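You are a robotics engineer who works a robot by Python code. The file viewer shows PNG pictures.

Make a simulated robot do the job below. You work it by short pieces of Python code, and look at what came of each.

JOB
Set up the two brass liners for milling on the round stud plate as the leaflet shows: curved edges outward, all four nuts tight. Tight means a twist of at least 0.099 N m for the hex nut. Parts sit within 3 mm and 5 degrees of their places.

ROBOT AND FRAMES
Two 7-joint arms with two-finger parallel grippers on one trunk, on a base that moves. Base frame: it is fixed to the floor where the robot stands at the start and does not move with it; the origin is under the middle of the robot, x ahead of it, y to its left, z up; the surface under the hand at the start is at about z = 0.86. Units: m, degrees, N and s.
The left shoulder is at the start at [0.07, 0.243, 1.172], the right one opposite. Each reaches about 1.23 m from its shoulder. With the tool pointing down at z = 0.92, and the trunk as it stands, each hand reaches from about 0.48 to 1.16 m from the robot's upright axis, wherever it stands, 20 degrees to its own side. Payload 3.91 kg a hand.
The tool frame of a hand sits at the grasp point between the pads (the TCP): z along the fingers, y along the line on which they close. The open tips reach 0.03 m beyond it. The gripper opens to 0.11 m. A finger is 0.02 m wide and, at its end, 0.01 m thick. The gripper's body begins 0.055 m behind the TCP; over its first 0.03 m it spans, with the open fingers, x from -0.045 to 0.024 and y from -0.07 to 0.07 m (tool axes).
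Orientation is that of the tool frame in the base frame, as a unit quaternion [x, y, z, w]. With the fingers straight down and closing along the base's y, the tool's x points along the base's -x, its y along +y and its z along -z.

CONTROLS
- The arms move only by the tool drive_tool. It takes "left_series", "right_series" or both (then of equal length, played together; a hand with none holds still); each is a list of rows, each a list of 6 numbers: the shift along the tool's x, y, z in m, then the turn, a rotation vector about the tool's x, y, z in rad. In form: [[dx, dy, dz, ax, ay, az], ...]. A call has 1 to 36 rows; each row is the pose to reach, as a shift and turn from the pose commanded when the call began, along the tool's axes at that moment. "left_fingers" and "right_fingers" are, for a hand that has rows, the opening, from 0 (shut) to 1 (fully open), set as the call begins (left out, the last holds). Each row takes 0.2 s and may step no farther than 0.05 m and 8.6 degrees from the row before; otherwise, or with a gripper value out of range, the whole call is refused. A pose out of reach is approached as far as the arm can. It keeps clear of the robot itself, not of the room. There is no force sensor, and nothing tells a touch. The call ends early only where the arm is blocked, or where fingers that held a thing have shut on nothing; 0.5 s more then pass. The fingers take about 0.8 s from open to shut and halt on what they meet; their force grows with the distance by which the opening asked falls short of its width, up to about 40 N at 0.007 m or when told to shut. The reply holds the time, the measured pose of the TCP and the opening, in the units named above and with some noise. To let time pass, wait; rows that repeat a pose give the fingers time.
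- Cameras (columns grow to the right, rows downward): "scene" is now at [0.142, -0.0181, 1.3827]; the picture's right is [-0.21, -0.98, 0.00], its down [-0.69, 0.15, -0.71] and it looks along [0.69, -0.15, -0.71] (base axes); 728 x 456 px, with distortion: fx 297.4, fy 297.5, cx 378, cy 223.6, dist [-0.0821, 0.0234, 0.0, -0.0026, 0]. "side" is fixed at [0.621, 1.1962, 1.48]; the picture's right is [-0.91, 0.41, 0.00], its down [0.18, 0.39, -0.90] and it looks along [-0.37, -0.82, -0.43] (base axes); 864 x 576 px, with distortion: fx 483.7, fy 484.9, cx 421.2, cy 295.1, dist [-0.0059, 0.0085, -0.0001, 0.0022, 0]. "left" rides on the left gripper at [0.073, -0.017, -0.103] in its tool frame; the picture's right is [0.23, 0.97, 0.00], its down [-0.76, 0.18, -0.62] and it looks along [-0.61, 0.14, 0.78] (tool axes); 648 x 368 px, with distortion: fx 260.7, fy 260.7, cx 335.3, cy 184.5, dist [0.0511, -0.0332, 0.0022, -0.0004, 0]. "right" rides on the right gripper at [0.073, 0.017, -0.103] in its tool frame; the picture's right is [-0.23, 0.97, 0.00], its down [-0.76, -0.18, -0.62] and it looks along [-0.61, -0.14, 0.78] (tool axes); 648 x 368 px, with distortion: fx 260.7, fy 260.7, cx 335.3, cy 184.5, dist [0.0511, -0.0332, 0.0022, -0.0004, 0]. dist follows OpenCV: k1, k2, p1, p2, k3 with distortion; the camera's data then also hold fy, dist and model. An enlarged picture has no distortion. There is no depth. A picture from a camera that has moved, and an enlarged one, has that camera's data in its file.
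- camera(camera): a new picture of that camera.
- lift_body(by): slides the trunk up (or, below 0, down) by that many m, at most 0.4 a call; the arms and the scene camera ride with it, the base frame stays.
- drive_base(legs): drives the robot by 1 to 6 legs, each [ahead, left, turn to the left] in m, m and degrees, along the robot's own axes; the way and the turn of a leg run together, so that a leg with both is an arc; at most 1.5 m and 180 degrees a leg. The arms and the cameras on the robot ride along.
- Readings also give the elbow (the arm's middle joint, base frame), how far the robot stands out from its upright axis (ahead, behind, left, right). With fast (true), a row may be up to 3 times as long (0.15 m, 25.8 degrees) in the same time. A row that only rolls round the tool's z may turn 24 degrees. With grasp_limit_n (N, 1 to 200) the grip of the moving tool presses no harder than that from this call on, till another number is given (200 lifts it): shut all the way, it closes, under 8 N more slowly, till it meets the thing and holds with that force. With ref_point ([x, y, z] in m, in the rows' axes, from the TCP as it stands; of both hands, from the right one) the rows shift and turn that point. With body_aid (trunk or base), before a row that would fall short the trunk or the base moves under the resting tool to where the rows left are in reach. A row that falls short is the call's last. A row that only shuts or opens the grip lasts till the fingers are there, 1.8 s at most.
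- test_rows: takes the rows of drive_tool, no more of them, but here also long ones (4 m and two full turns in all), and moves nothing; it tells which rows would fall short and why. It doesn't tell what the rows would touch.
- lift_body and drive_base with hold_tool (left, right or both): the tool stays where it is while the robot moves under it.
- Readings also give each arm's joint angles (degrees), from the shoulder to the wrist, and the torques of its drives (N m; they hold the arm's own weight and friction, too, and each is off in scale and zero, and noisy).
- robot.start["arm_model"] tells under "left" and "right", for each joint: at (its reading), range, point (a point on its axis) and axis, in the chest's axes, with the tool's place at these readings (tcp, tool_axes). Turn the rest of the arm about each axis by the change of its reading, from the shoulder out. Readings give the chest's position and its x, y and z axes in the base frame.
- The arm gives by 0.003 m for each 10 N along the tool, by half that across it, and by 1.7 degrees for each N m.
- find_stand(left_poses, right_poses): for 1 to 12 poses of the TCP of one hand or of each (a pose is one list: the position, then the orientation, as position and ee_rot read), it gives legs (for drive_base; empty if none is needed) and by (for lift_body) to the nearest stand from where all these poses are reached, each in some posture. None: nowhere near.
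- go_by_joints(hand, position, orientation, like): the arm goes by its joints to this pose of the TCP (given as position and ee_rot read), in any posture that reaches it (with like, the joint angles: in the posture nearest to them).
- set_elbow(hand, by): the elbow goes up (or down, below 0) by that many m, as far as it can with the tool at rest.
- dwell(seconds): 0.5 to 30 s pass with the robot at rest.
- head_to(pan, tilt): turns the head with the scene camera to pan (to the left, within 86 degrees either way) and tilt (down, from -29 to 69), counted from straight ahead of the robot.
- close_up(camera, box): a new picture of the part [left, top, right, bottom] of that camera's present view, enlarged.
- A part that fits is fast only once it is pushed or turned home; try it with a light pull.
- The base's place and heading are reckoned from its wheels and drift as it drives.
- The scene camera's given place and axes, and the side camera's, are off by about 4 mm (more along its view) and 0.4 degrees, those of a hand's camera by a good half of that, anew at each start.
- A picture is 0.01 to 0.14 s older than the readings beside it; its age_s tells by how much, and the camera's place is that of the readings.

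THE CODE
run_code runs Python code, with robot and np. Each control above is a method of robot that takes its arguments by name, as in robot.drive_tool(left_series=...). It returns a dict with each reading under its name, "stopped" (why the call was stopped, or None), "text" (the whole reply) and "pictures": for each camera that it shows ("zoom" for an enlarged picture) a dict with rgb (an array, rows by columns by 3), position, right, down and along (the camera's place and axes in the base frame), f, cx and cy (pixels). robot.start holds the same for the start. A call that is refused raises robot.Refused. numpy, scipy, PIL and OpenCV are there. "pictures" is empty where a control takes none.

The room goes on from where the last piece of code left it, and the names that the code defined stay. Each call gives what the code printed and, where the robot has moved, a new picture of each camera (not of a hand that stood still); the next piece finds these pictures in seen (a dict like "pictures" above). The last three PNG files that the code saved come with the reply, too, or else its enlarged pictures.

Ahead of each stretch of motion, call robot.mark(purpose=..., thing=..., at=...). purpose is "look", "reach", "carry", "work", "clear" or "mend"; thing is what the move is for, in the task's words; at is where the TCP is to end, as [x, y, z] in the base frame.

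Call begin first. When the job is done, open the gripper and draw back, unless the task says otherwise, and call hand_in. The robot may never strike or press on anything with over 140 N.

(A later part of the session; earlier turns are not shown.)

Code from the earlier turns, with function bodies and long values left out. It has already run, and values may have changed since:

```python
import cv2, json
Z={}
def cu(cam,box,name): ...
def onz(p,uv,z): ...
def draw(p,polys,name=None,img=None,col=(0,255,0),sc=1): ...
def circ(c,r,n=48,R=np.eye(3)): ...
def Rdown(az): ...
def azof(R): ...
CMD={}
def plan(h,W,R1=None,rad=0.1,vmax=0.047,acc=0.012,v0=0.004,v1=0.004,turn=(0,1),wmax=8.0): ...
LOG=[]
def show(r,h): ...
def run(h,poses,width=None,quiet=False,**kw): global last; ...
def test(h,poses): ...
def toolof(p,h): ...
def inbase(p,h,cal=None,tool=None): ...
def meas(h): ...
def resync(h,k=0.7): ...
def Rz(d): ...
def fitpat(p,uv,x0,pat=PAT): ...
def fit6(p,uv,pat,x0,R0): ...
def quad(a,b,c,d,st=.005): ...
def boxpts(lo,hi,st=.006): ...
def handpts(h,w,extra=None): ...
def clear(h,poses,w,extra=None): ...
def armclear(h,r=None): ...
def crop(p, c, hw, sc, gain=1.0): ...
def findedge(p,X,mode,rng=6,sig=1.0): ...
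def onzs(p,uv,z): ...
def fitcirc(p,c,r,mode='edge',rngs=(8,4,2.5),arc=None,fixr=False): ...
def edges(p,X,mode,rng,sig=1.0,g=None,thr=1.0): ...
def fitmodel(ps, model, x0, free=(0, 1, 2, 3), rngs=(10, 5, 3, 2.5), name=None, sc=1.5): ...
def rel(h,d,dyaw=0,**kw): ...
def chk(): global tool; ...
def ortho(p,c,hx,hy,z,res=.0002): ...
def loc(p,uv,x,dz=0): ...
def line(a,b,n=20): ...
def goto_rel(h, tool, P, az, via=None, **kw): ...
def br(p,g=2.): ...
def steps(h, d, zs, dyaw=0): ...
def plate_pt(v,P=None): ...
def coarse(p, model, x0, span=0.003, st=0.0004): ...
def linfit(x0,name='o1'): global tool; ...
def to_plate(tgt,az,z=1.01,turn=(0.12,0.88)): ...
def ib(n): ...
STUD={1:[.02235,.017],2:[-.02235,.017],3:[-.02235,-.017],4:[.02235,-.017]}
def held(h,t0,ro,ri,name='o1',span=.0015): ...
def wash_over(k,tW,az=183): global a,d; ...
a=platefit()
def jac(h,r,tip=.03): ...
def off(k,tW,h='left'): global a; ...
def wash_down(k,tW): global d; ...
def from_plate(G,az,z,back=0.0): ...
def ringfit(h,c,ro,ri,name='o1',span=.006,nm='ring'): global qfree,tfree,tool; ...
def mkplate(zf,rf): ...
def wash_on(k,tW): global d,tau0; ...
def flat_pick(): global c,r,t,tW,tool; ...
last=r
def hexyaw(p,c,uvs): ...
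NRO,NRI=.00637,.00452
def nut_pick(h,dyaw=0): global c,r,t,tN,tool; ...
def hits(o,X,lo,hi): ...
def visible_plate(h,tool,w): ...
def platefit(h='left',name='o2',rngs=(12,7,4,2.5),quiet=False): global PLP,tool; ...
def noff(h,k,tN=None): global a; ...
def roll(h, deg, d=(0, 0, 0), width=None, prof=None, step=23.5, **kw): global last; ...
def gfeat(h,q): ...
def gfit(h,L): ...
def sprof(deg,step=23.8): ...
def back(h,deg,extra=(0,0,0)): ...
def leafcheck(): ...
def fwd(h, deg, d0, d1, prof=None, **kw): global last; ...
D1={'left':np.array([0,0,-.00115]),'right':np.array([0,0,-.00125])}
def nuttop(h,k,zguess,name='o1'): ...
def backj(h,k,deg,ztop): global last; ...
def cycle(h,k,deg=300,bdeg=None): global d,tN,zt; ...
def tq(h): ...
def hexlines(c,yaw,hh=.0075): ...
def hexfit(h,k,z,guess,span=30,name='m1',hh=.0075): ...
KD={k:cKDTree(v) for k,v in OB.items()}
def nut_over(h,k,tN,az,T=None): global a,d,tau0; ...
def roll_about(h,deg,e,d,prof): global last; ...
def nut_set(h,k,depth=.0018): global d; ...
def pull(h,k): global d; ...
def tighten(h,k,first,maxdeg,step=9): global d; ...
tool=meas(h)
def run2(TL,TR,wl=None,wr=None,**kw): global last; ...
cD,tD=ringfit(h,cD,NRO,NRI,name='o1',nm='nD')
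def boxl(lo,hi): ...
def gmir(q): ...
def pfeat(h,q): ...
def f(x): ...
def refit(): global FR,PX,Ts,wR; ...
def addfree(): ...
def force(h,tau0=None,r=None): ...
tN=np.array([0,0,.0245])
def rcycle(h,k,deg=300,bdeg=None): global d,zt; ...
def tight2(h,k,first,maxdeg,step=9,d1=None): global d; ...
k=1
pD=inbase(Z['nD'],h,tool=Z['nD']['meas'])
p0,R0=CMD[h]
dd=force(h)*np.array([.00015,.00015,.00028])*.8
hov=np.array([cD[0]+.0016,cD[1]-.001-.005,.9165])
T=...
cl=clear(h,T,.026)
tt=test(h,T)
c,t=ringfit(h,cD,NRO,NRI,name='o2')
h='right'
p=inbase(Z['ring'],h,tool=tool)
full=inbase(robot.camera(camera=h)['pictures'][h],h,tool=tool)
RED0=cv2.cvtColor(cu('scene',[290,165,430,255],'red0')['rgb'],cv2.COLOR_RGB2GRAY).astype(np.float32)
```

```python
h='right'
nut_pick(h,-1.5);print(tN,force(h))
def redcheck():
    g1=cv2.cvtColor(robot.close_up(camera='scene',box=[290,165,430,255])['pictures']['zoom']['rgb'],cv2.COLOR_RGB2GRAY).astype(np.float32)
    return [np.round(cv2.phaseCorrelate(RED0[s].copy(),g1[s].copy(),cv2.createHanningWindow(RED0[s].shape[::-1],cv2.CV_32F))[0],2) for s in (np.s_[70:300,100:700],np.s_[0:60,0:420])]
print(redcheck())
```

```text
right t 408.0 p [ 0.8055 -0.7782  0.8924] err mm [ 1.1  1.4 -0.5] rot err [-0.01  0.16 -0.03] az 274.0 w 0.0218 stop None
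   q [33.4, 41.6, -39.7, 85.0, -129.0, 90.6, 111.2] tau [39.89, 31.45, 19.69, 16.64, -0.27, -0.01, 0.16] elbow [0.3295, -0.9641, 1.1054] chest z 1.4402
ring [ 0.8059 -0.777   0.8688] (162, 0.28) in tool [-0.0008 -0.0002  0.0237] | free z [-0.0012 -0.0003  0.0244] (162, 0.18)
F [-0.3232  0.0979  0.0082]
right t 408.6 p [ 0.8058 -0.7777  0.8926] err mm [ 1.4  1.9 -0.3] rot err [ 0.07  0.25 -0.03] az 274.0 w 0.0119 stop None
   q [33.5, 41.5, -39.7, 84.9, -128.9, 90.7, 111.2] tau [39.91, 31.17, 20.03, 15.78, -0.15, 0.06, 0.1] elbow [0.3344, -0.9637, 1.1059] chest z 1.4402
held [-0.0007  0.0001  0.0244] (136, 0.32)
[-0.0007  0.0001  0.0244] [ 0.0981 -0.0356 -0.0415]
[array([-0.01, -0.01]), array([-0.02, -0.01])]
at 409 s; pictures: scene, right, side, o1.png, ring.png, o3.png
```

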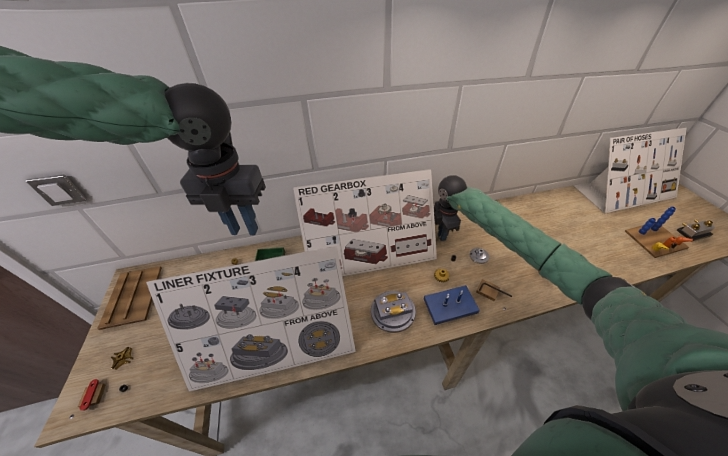

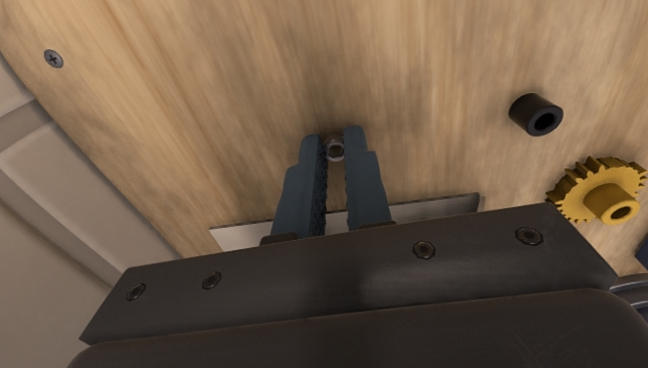

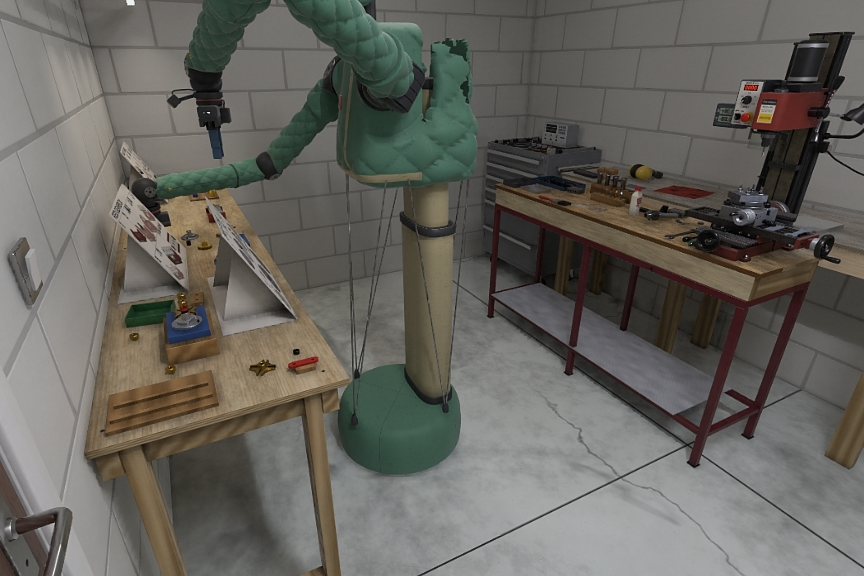

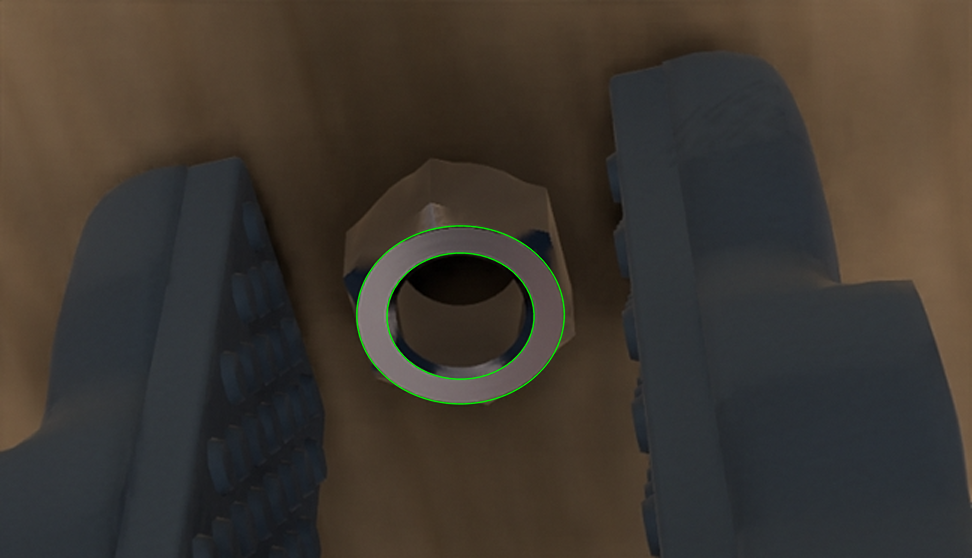

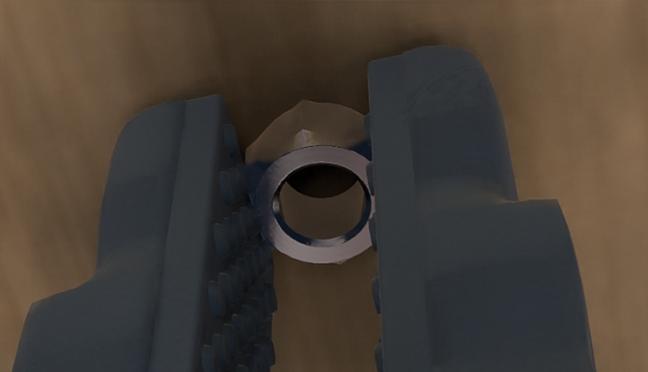

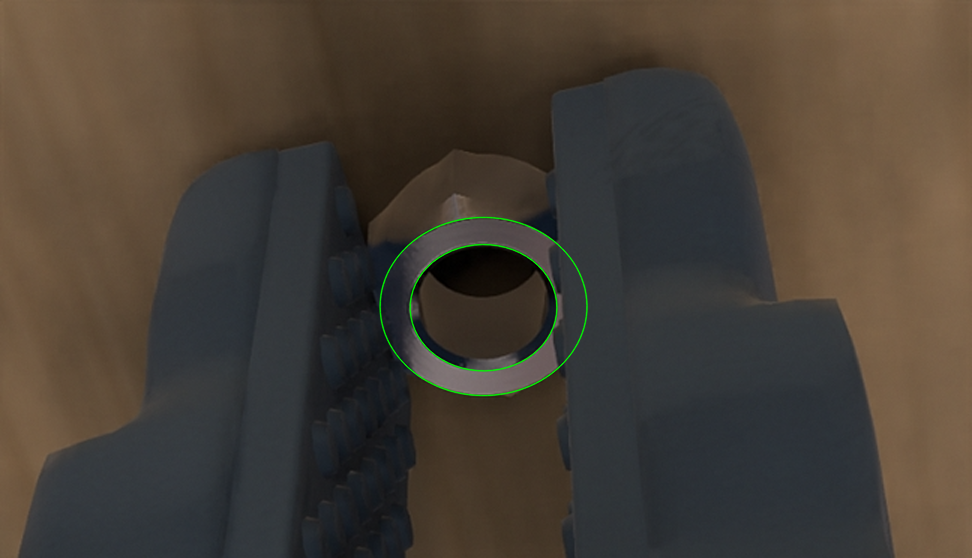

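```python
h='right';k=4
p0,R0=CMD[h];az0=azof(R0)-360;az1=236.;g=plate_pt(STUD[k]+[.032+.006+.0067])-Rdown(az1)@tN+[.0003,-.0008,0]
P=[p for p,_ in plan(h,[p0+[-.002,-.035,.06],[.67,-.775,1.005],g+[0,-.012,.045],g],rad=[.045,.1,.035],vmax=.03,acc=.008,v0=.004,v1=.003)]
n=len(P);w=np.zeros(n);i0,i1=4,n-2;w[i0:i1]=1;w[i0:i0+3]=[.25,.5,.8];w[i1-2:i1]=[.7,.35];A=np.cumsum(w)/w.sum()*(az1-az0)
T=[(p,Rz(x)@R0) for p,x in zip(P,A)];print(n,np.diff(A).max())
Tf=T+[((P[i]+P[i+1])/2,Rz((A[i]+A[i+1])/2)@R0) for i in range(n-1)]
for i in range(n):print(i,P[i].round(3),round(az0+A[i]),{k_:v[0] for k_,v in (lambda c_:c_)({k_:(round(t_.query(handpts(h,.013)@T[i][1].T+P[i])[0].min()*1000),) for k_,t_ in KD.items() if k_ in('leaf','red','wall','blue')}).items()})
rows=[list(map(float,np.r_[R0.T@(p-p0),0,0,-np.radians(x)])) for p,x in zip(P,A)]
print(robot.test_rows(right_series=rows)['text'],R0[:,2])
```

```text
21 25.55555555555557
0 [ 0.804 -0.782  0.896] -86 {'leaf': 378, 'red': 11, 'wall': 89, 'blue': 195}
1 [ 0.804 -0.787  0.906] -86 {'leaf': 383, 'red': 16, 'wall': 89, 'blue': 197}
2 [ 0.803 -0.797  0.923] -86 {'leaf': 391, 'red': 25, 'wall': 91, 'blue': 201}
3 [ 0.793 -0.806  0.946] -86 {'leaf': 393, 'red': 33, 'wall': 101, 'blue': 200}
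4 [ 0.772 -0.805  0.964] -80 {'leaf': 383, 'red': 39, 'wall': 120, 'blue': 188}
5 [ 0.746 -0.798  0.975] -67 {'leaf': 367, 'red': 31, 'wall': 143, 'blue': 174}
6 [ 0.72  -0.789  0.985] -46 {'leaf': 348, 'red': 50, 'wall': 171, 'blue': 167}
7 [ 0.697 -0.774  0.993] -21 {'leaf': 313, 'red': 66, 'wall': 163, 'blue': 147}
8 [ 0.676 -0.755  0.998] 5 {'leaf': 292, 'red': 74, 'wall': 170, 'blue': 121}
9 [ 0.659 -0.732  1.001] 30 {'leaf': 263, 'red': 85, 'wall': 186, 'blue': 100}
10 [ 0.645 -0.706  1.002] 56 {'leaf': 238, 'red': 100, 'wall': 215, 'blue': 85}
11 [ 0.634 -0.68   1.002] 81 {'leaf': 175, 'red': 111, 'wall': 251, 'blue': 76}
12 [ 0.624 -0.653  1.001] 107 {'leaf': 141, 'red': 118, 'wall': 260, 'blue': 71}
13 [ 0.613 -0.626  1.   ] 132 {'leaf': 124, 'red': 126, 'wall': 271, 'blue': 73}
14 [ 0.603 -0.599  0.999] 158 {'leaf': 127, 'red': 138, 'wall': 293, 'blue': 82}
15 [ 0.593 -0.572  0.998] 184 {'leaf': 104, 'red': 150, 'wall': 306, 'blue': 98}
16 [ 0.583 -0.545  0.995] 209 {'leaf': 72, 'red': 152, 'wall': 311, 'blue': 119}
17 [ 0.577 -0.525  0.981] 227 {'leaf': 59, 'red': 148, 'wall': 305, 'blue': 136}
18 [ 0.575 -0.517  0.964] 236 {'leaf': 56, 'red': 141, 'wall': 303, 'blue': 143}
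19 [ 0.575 -0.515  0.954] 236 {'leaf': 52, 'red': 136, 'wall': 303, 'blue': 141}
20 [ 0.575 -0.514  0.951] 236 {'leaf': 51, 'red': 135, 'wall': 303, 'blue': 140}
every row is in reach [-0.  0. -1.]
at 409 s; pictures: scene, side
```

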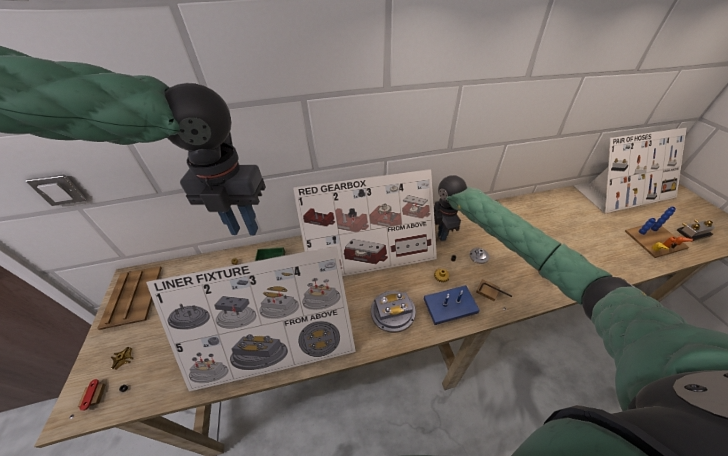

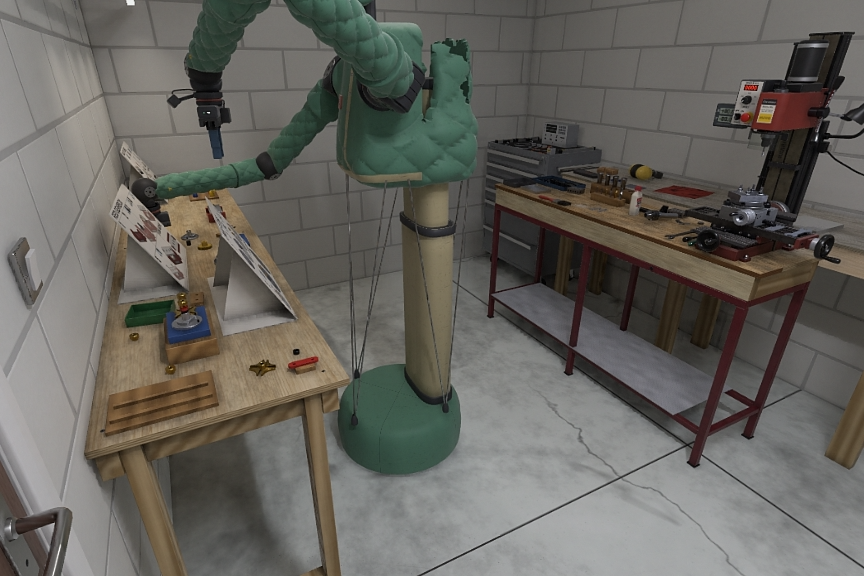

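```python
P=[p for p,_ in plan(h,[p0+[-.002,-.038,.06],[.67,-.78,1.005],g+[0,-.012,.045],g],rad=[.045,.1,.035],vmax=.026,acc=.008,v0=.004,v1=.003)]
n=len(P);w=np.zeros(n);i0,i1=4,n-2;w[i0:i1]=1;w[i0:i0+3]=[.25,.5,.8];w[i1-2:i1]=[.7,.35];A=np.cumsum(w)/w.sum()*(az1-az0)
T=[(p,Rz(x)@R0) for p,x in zip(P,A)];cl=clear(h,T[3:],.013);print(n,np.diff(A).max(),cl);assert np.diff(A).max()<23.5 and min(v[0] for v in cl.values())>15
rows=[list(map(float,np.r_[R0.T@(p-p0),0,0,-np.radians(x)])) for p,x in zip(P,A)]
robot.mark(purpose='carry',thing='nut',at=plate_pt(STUD[k]+[.039+.0245]).tolist())
try: r=robot.drive_tool(right_series=rows)
except robot.Refused as e:
    print('refused',e);r=robot.drive_tool(right_series=rows,fast=True)
last=r;LOG.append({k_:v for k_,v in r.items() if k_!='pictures'});CMD[h]=T[-1];show(r,h)
assert not r['stopped']
addfree();d=noff(h,k);tN=held(h,tN,NRO,NRI);print(redcheck(),leafcheck())
draw(inbase(Z['ring'],h,tool=tool),[circ(plate_pt(STUD[k]+[z],a),rr) for z,rr in[(.032,.003),(.0243,.0039)]]+[circ(tool[0]+tool[1]@tN,rr) for rr in(NRO,NRI)],'o1',sc=1.5)
```

```text
23 22.054794520547972 {'leaf': (51, [0.575, -0.514, 0.951]), 'red': (22, [0.8, -0.794, 0.919]), 'wall': (94, [0.8, -0.794, 0.919]), 'blue': (69, [0.618, -0.64, 1.0])}
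refused row 6 steps farther than a row can; nothing moved
right t 414.3 p [ 0.5746 -0.5109  0.9528] err mm [-0.8  3.1  1.5] rot err [-0.01  0.26 -0.31] az 235.7 w 0.0119 stop None
   q [54.5, 45.5, -84.2, 120.1, -121.5, 85.4, -160.6] tau [36.03, 14.7, 20.9, 13.46, -0.14, 0.0, 0.05] elbow [0.4113, -0.9822, 1.2107] chest z 1.4405
t 414.3 stud-nut mm [ 0.17 -2.09 -8.15] F [ 0.2 -0.1 -0. ] tau7 0.05 w 0.0119 az 235.7 q7 -160.6 plate [ 0.5597 -0.5356  0.882  93.003 ] elbow z 1.2107
held [-0.0006  0.0001  0.0244] (132, 0.28)
[array([ 1.2, -1.1]), array([ 1.06, -1.01])] [array([0.04, 0.03]), array([-0.02,  0.03])]
at 414 s; pictures: scene, right, side, o2.png, ring.png, o1.png
```

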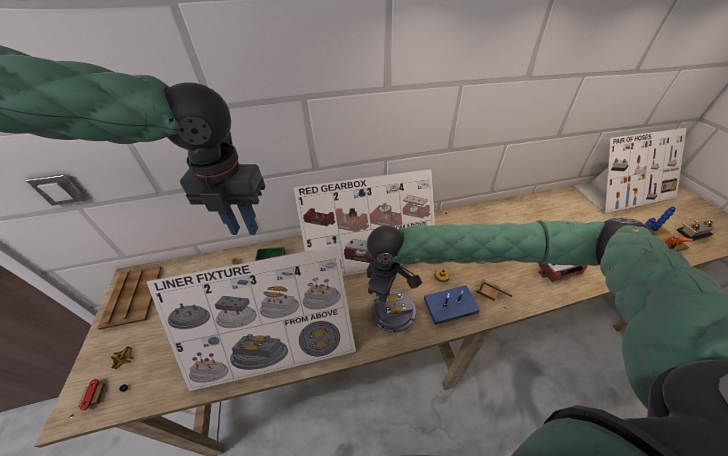

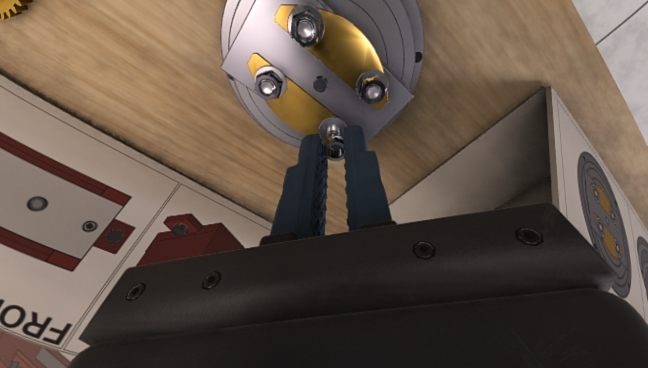

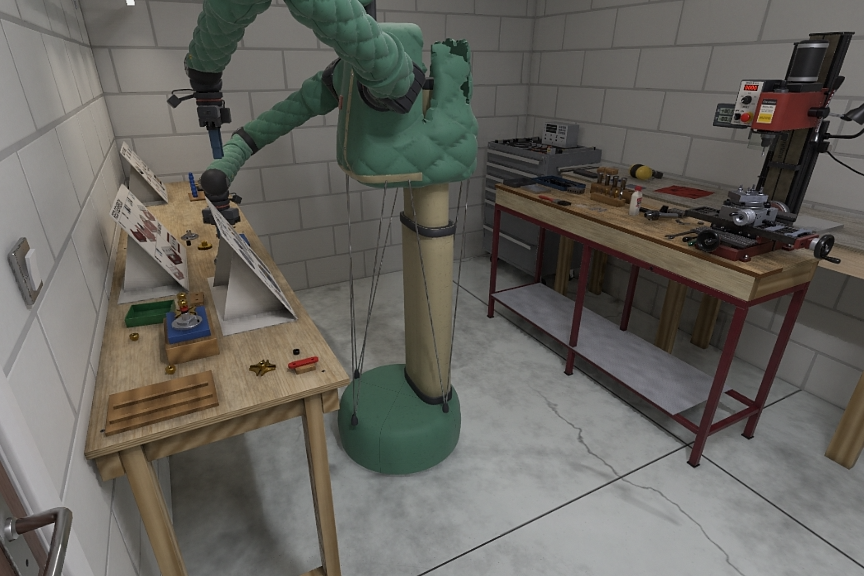

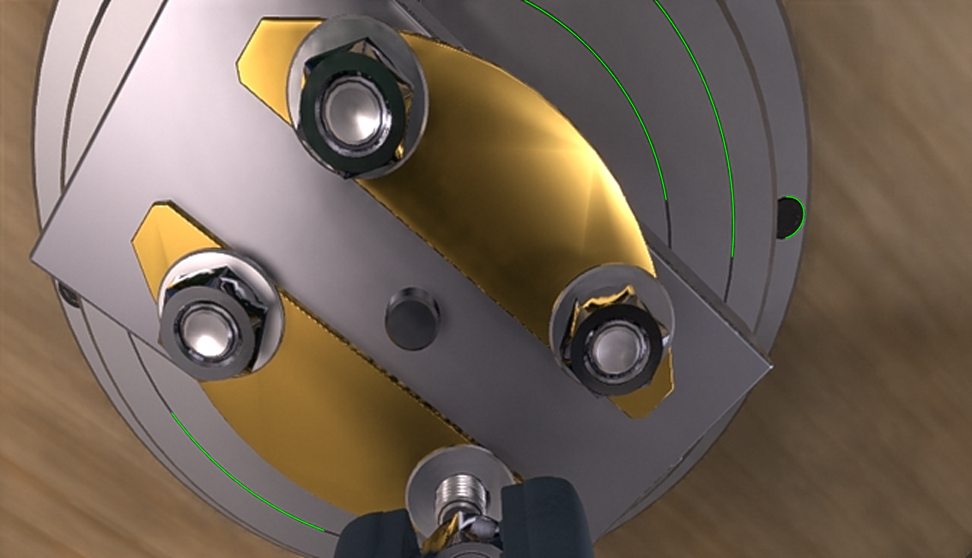

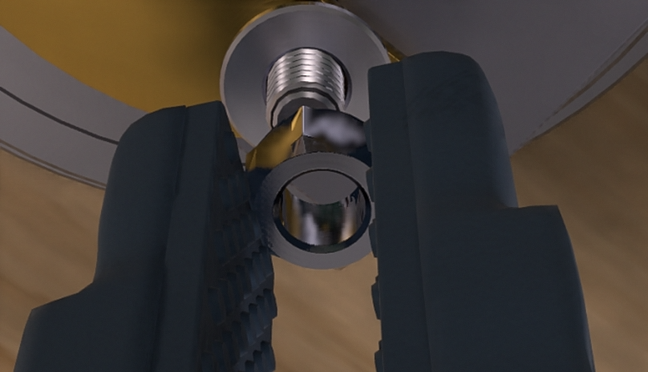

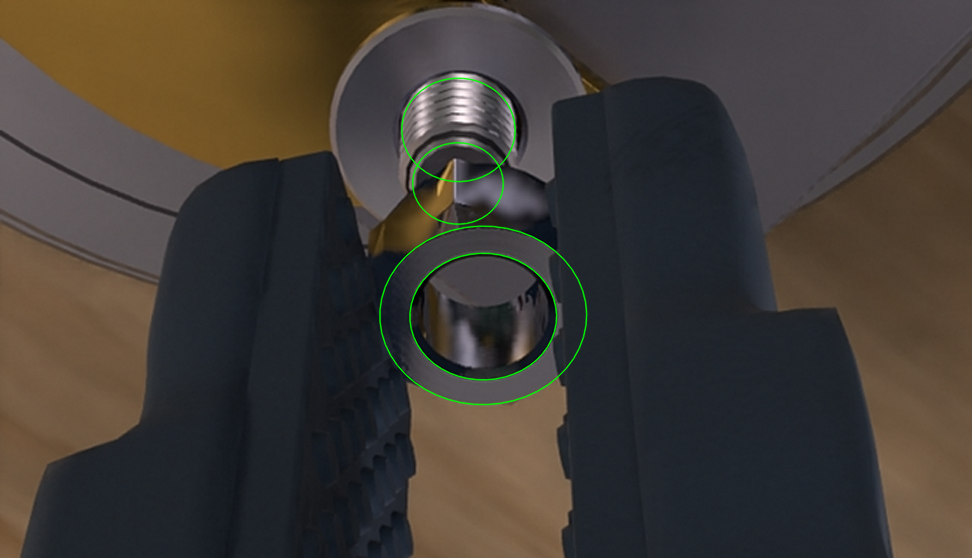

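```python
h='right';k=4
nut_set(h,k);t=held(h,tN,NRO,NRI)
```

```text
t 415.0 stud-nut mm [ 0.04  0.32 -1.62] F [ 0.4  0.4 -1.7] tau7 0.04 w 0.0119 az 235.7 q7 -160.9 plate [ 0.5597 -0.5362  0.8821 92.9779] elbow z 1.2053
t 415.8 stud-nut mm [ 0.4   0.3  -0.38] F [-2.6 -0.4  7.5] tau7 0.08 w 0.0119 az 235.7 q7 -161.1 plate [ 0.56   -0.5356  0.8811 92.9649] elbow z 1.2064
held [-0.0005  0.0002  0.0244] (136, 0.37)
at 416 s; pictures: scene, right, side, o2.png, ring.png, o1.png
```

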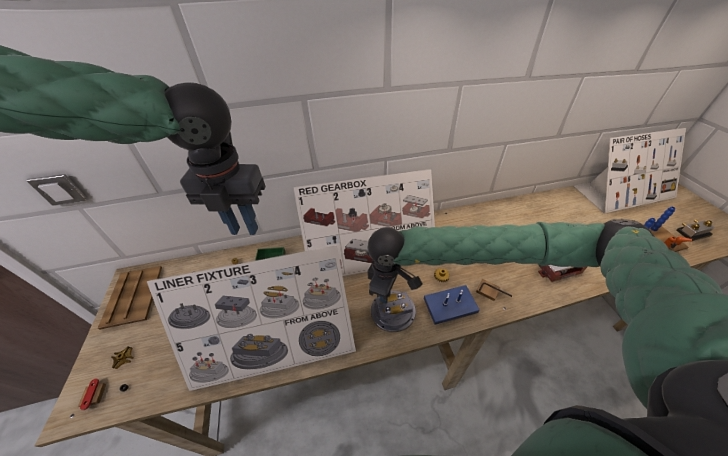

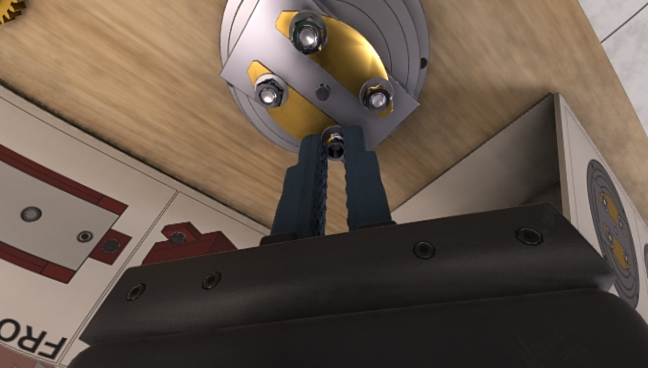

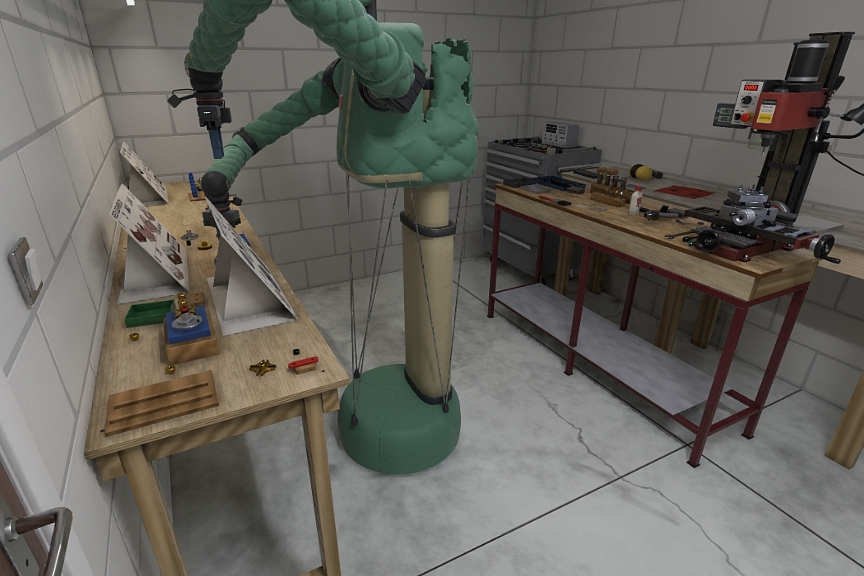

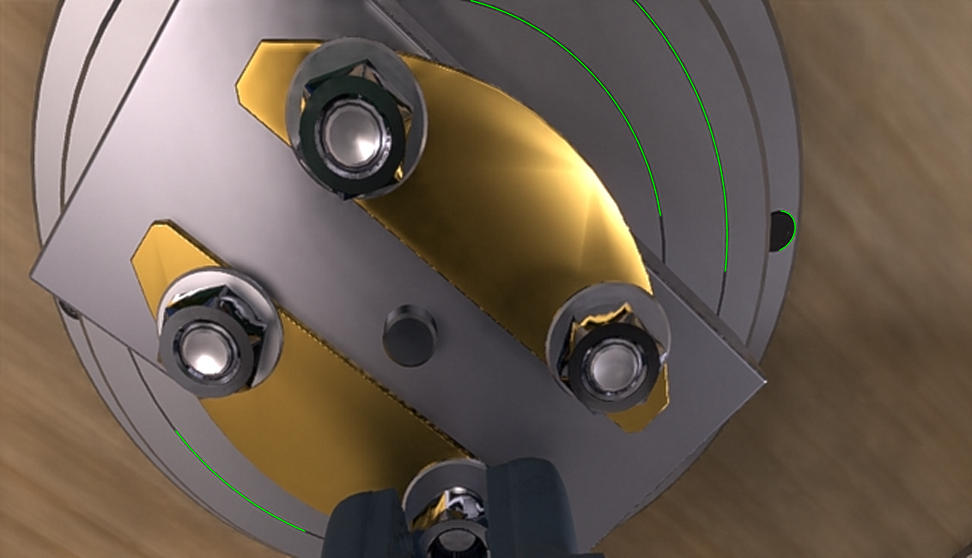

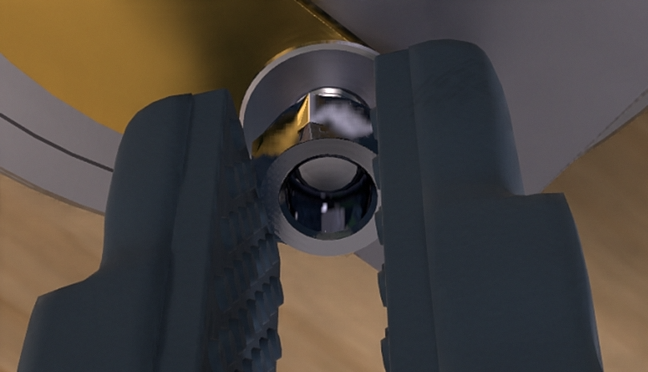

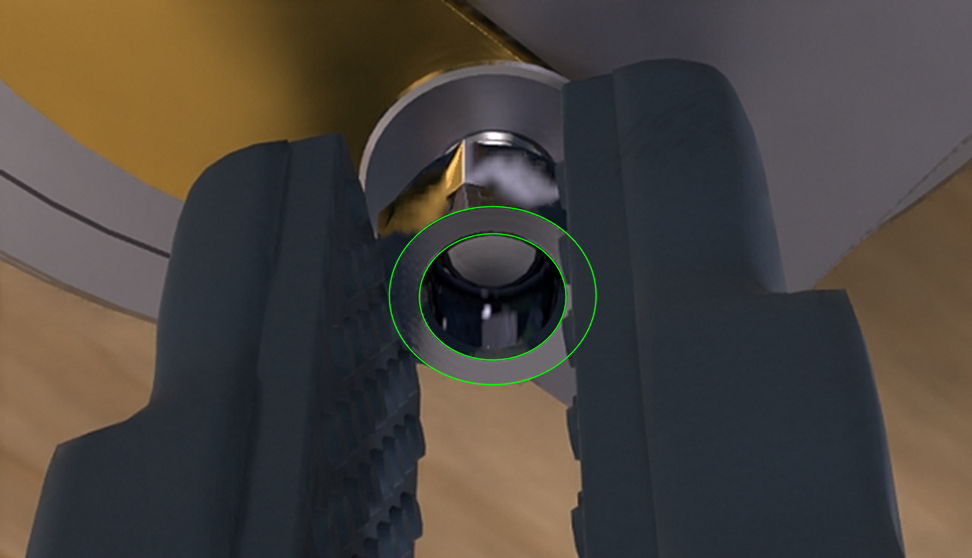

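```python
h='right';k=4;tN=t.copy();z0=d[2];PS=CMD[h][0]+force(h)*np.array([.00015,.00015,.00028])+np.r_[(tool[1]@tN)[:2],0]
robot.mark(purpose='work',thing='nut',at=plate_pt(STUD[k]+[.032+.0245]).tolist())
roll_about(h,300,tN,np.r_[.0002,.0001,-.0006],np.r_[8,20,36,np.linspace(56,286,11),300]);d=noff(h,k)
lc=leafcheck();print('drop',d[2]-z0,lc,armclear(h));t=held(h,tN,NRO,NRI)
assert d[2]-z0>.0007 and abs(np.array(lc)).max()<.3
print('rise',pull(h,k))
```

```text
t 419.2 stud-nut mm [-0.06  0.71  0.67] F [-0.7 -1.2  7.4] tau7 -0.08 w 0.0119 az 296.0 q7 105.6 plate [ 0.5601 -0.536   0.8818 92.9163] elbow z 0.9497
drop 0.0010548627463872196 [array([ 0.04, -0.02]), array([0.04, 0.  ])] {'leaf': 118, 'red': 264, 'geneva': 515, 'wall': 373, 'blue': 154, 'switch': 829}
held [-0.0006  0.0001  0.0244] (128, 0.38)
t 419.8 stud-nut mm [-0.06  0.72  0.67] F [-0.1 -2.1 -0.3] tau7 -0.04 w 0.0119 az 296.0 q7 108.8 plate [ 0.5601 -0.536   0.8818 92.9834] elbow z 0.9625
rise -7.756384223789325e-08
at 420 s; pictures: scene, right, side, o1.png, pl.png, o2.png
```

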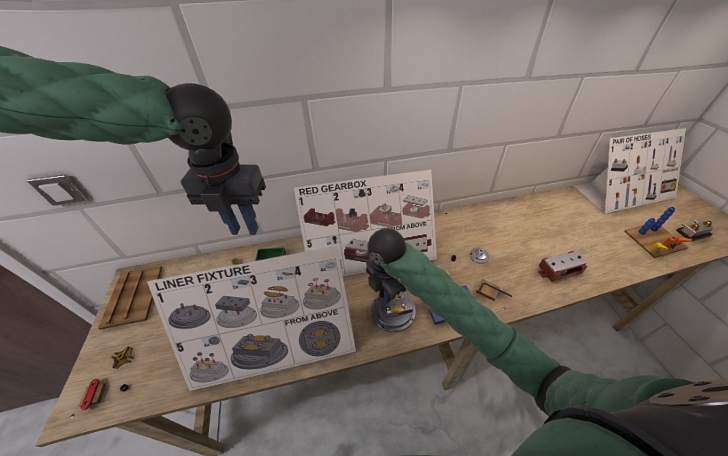

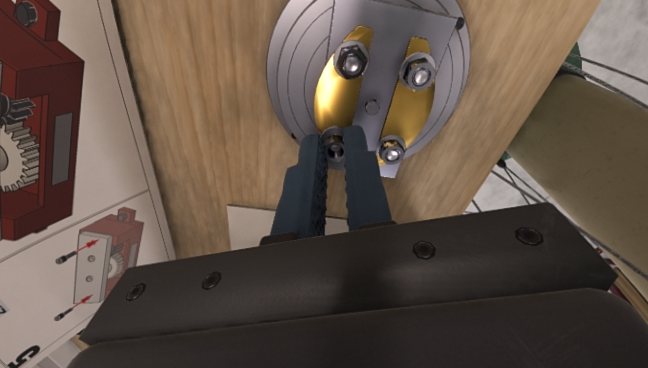

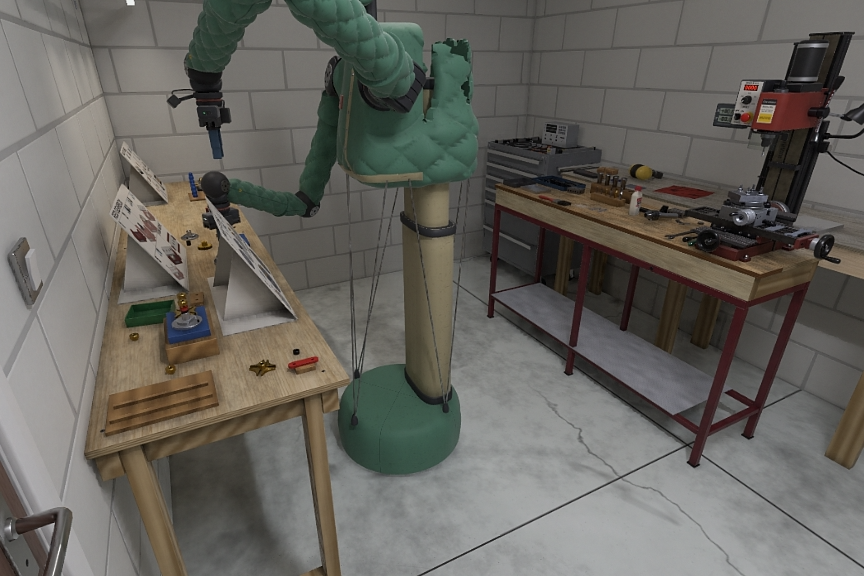

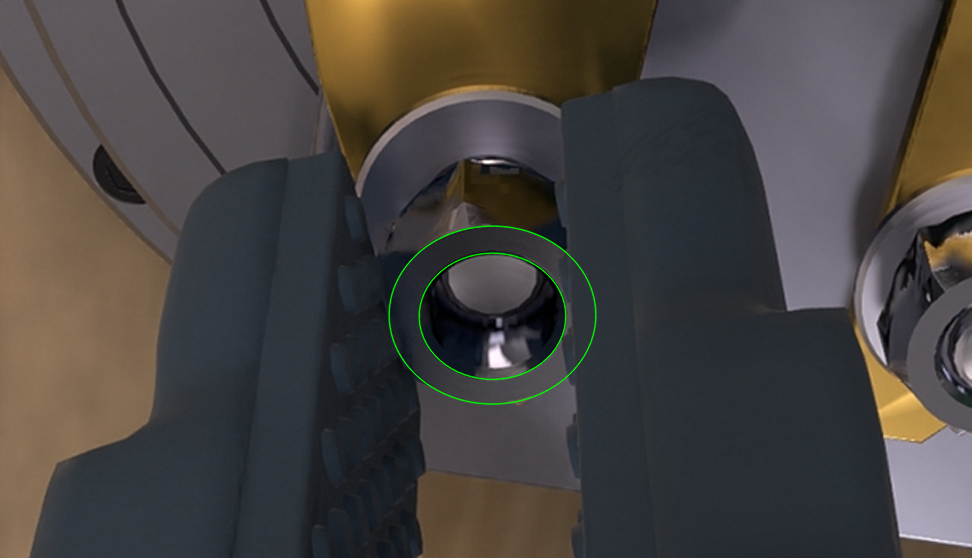

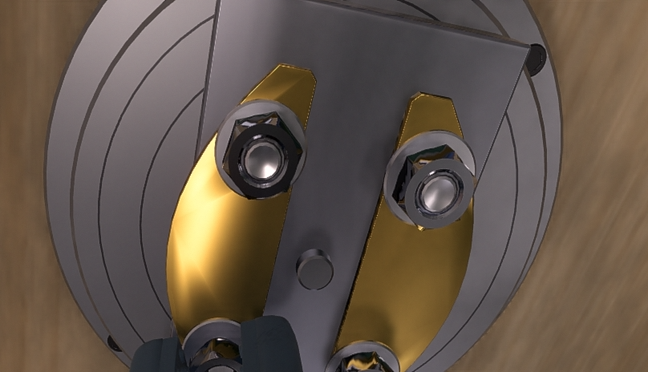

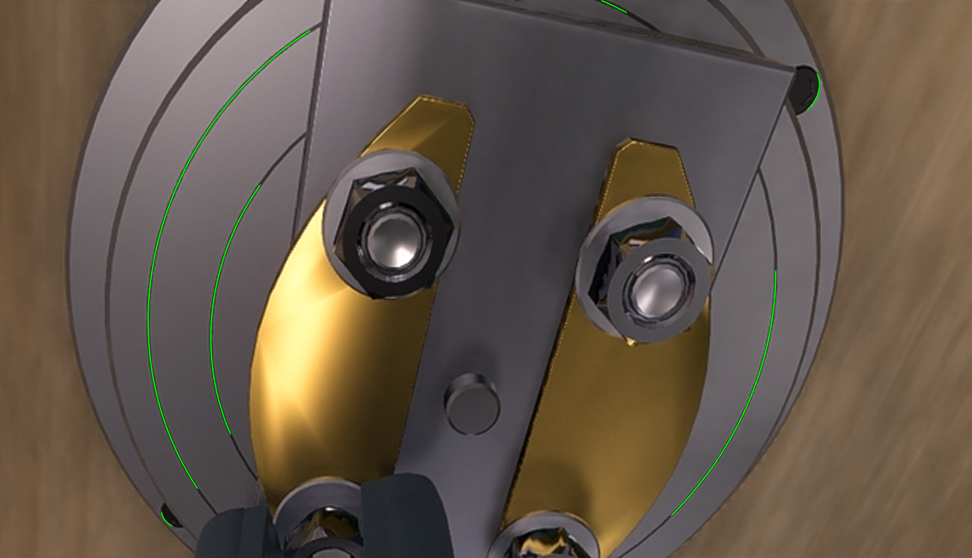

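```python
h='right';k=4;z0=d[2]
run(h,[(CMD[h][0]+[0,-.0002,.0013],CMD[h][1])],quiet=True);d=noff(h,k);print('rise',z0-d[2]);assert z0-d[2]<.0003
r=roll(h,-300,d=PS+[0,0,-.001]-CMD[h][0],width=.0208,prof=np.r_[0,sprof(-300)]);addfree()
tN=np.array([0,0,.0245]);d=noff(h,k);z=nuttop(h,k,.0376);print(leafcheck())
```

```text
t 420.4 stud-nut mm [-0.05  0.72  0.65] F [-0.6 -1.3 -6.5] tau7 -0.03 w 0.0119 az 296.0 q7 110.4 plate [ 0.5601 -0.536   0.8818 92.9777] elbow z 0.9683
rise 2.288505379344219e-05
t 423.9 stud-nut mm [0.26 0.98 2.1 ] F [ 0.6  0.3 -0.8] tau7 -0.04 w 0.0208 az 236.1 q7 -159.1 plate [ 0.5602 -0.5352  0.8824 93.0046] elbow z 1.2349
ring [ 0.5758 -0.5121  0.92  ] (161, 0.31) in tool [-0.0007  0.0004  0.0235] | free z [-0.0007  0.0004  0.0235] (161, 0.31)
nut top over plate mm: by axis 37.16, by size 37.61
[array([0.04, 0.  ]), array([-0.02,  0.04])]
at 424 s; pictures: scene, right, side, o2.png, ring.png, o1.png
```

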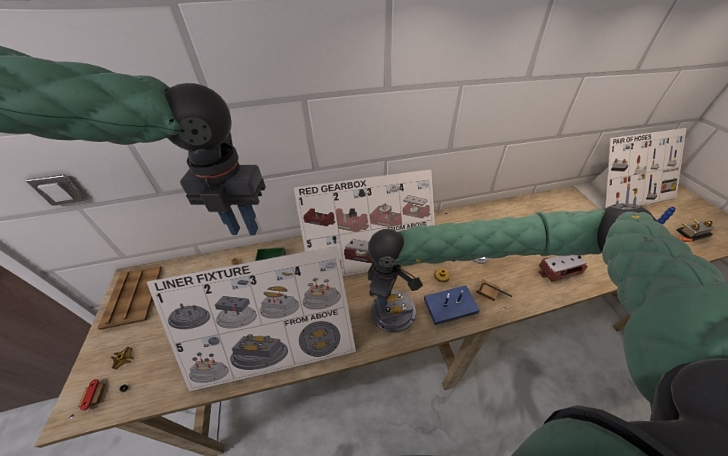

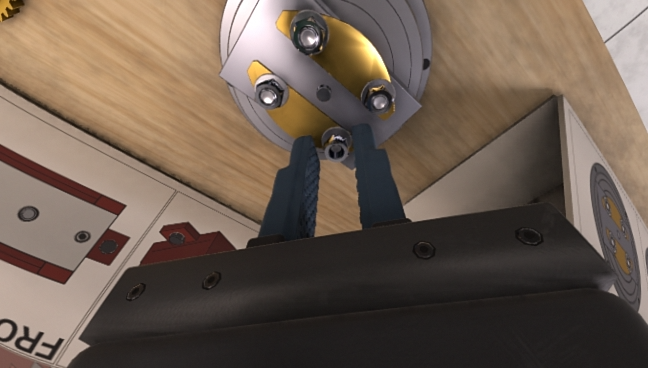

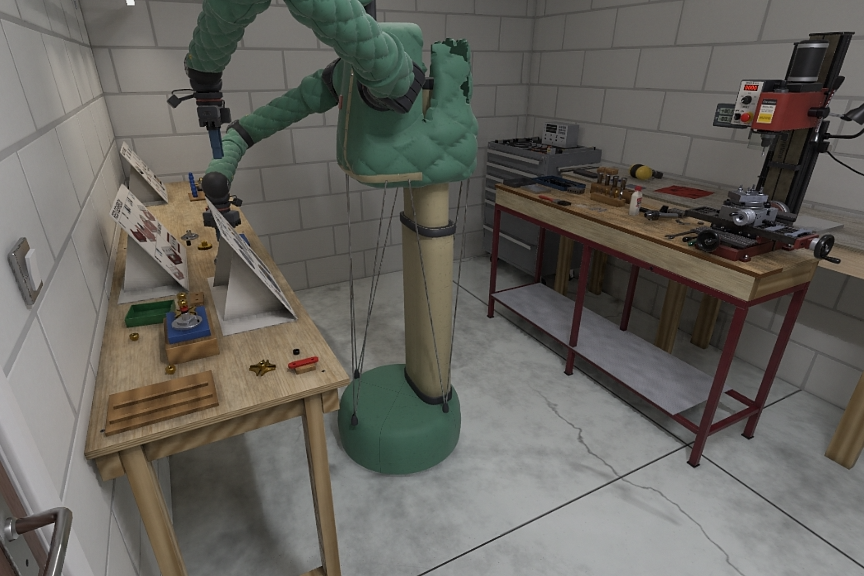

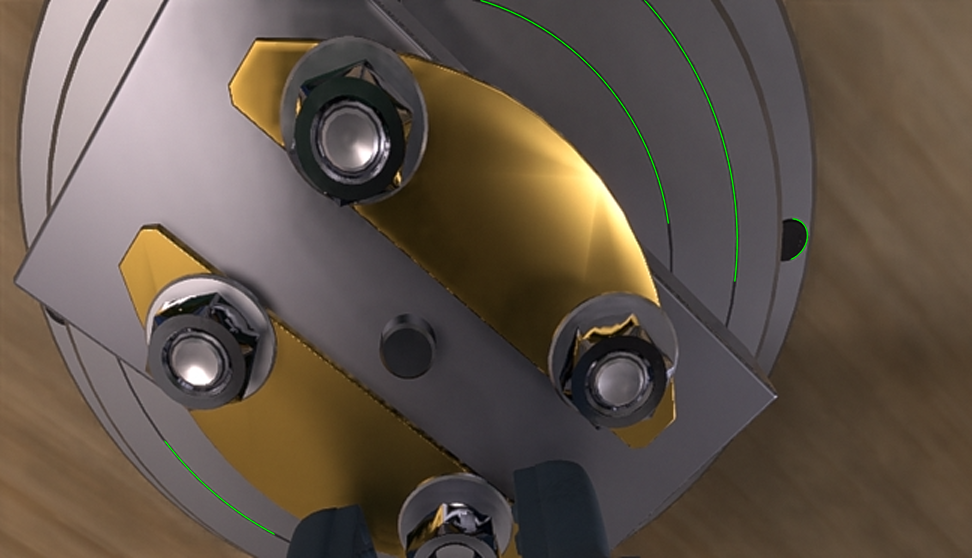

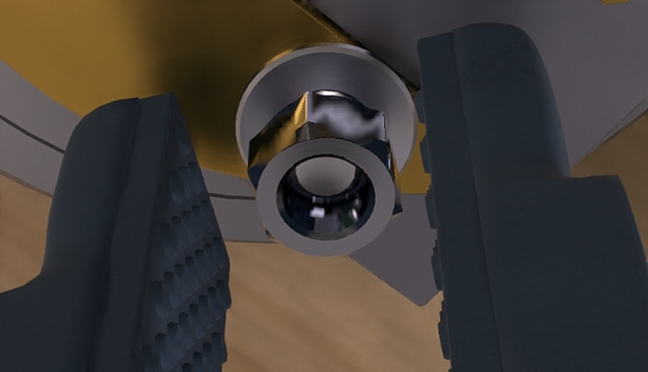

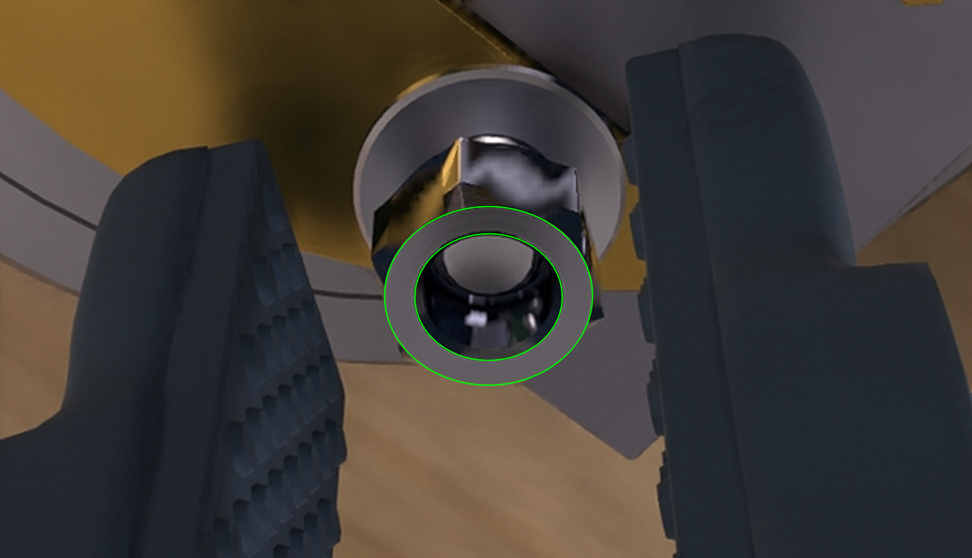

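```python
zt=.0374;D1['right']=np.array([.0003,.0001,-.0007])
rcycle('right',4);rcycle('right',4)
```

```text
t 427.6 stud-nut mm [-0.28  0.89  2.27] F [ 1.5 -0.2 -1.5] tau7 0.12 w 0.0121 az 295.7 q7 118.9 plate [ 0.5595 -0.5357  0.8815 93.0381] elbow z 1.0117
t 431.3 stud-nut mm [-0.32 -0.87  2.17] F [0.  0.  0.2] tau7 0.03 w 0.0209 az 236.2 q7 -157.4 plate [ 0.5604 -0.5361  0.8822 92.9601] elbow z 1.259
ring [ 0.576  -0.5129  0.9186] (161, 0.33) in tool [ 0.001  -0.0001  0.0247] | free z [ 0.0011 -0.      0.0245] (162, 0.33)
nut top over plate mm: by axis 36.09, by size 36.51
[array([ 0.04, -0.01]), array([0.08, 0.07])]
t 435.0 stud-nut mm [-0.07  0.26  2.25] F [2.7 2.2 2.8] tau7 0.0 w 0.012 az 295.6 q7 124.4 plate [ 0.5587 -0.5353  0.881  92.7112] elbow z 1.0545
t 438.5 stud-nut mm [0.23 0.5  2.42] F [-0.2 -0.4 -0.2] tau7 0.07 w 0.021 az 235.9 q7 -155.7 plate [ 0.559  -0.536   0.8818 92.9919] elbow z 1.2807
ring [ 0.5747 -0.5128  0.917 ] (162, 0.35) in tool [-0.0005  0.0001  0.0255] | free z [-0.0003  0.0002  0.0252] (162, 0.3)
nut top over plate mm: by axis 35.19, by size 35.63
[array([ 0.05, -0.02]), array([0.02, 0.01])]
at 438 s; pictures: scene, side, o2.png, ring.png, o1.png
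```

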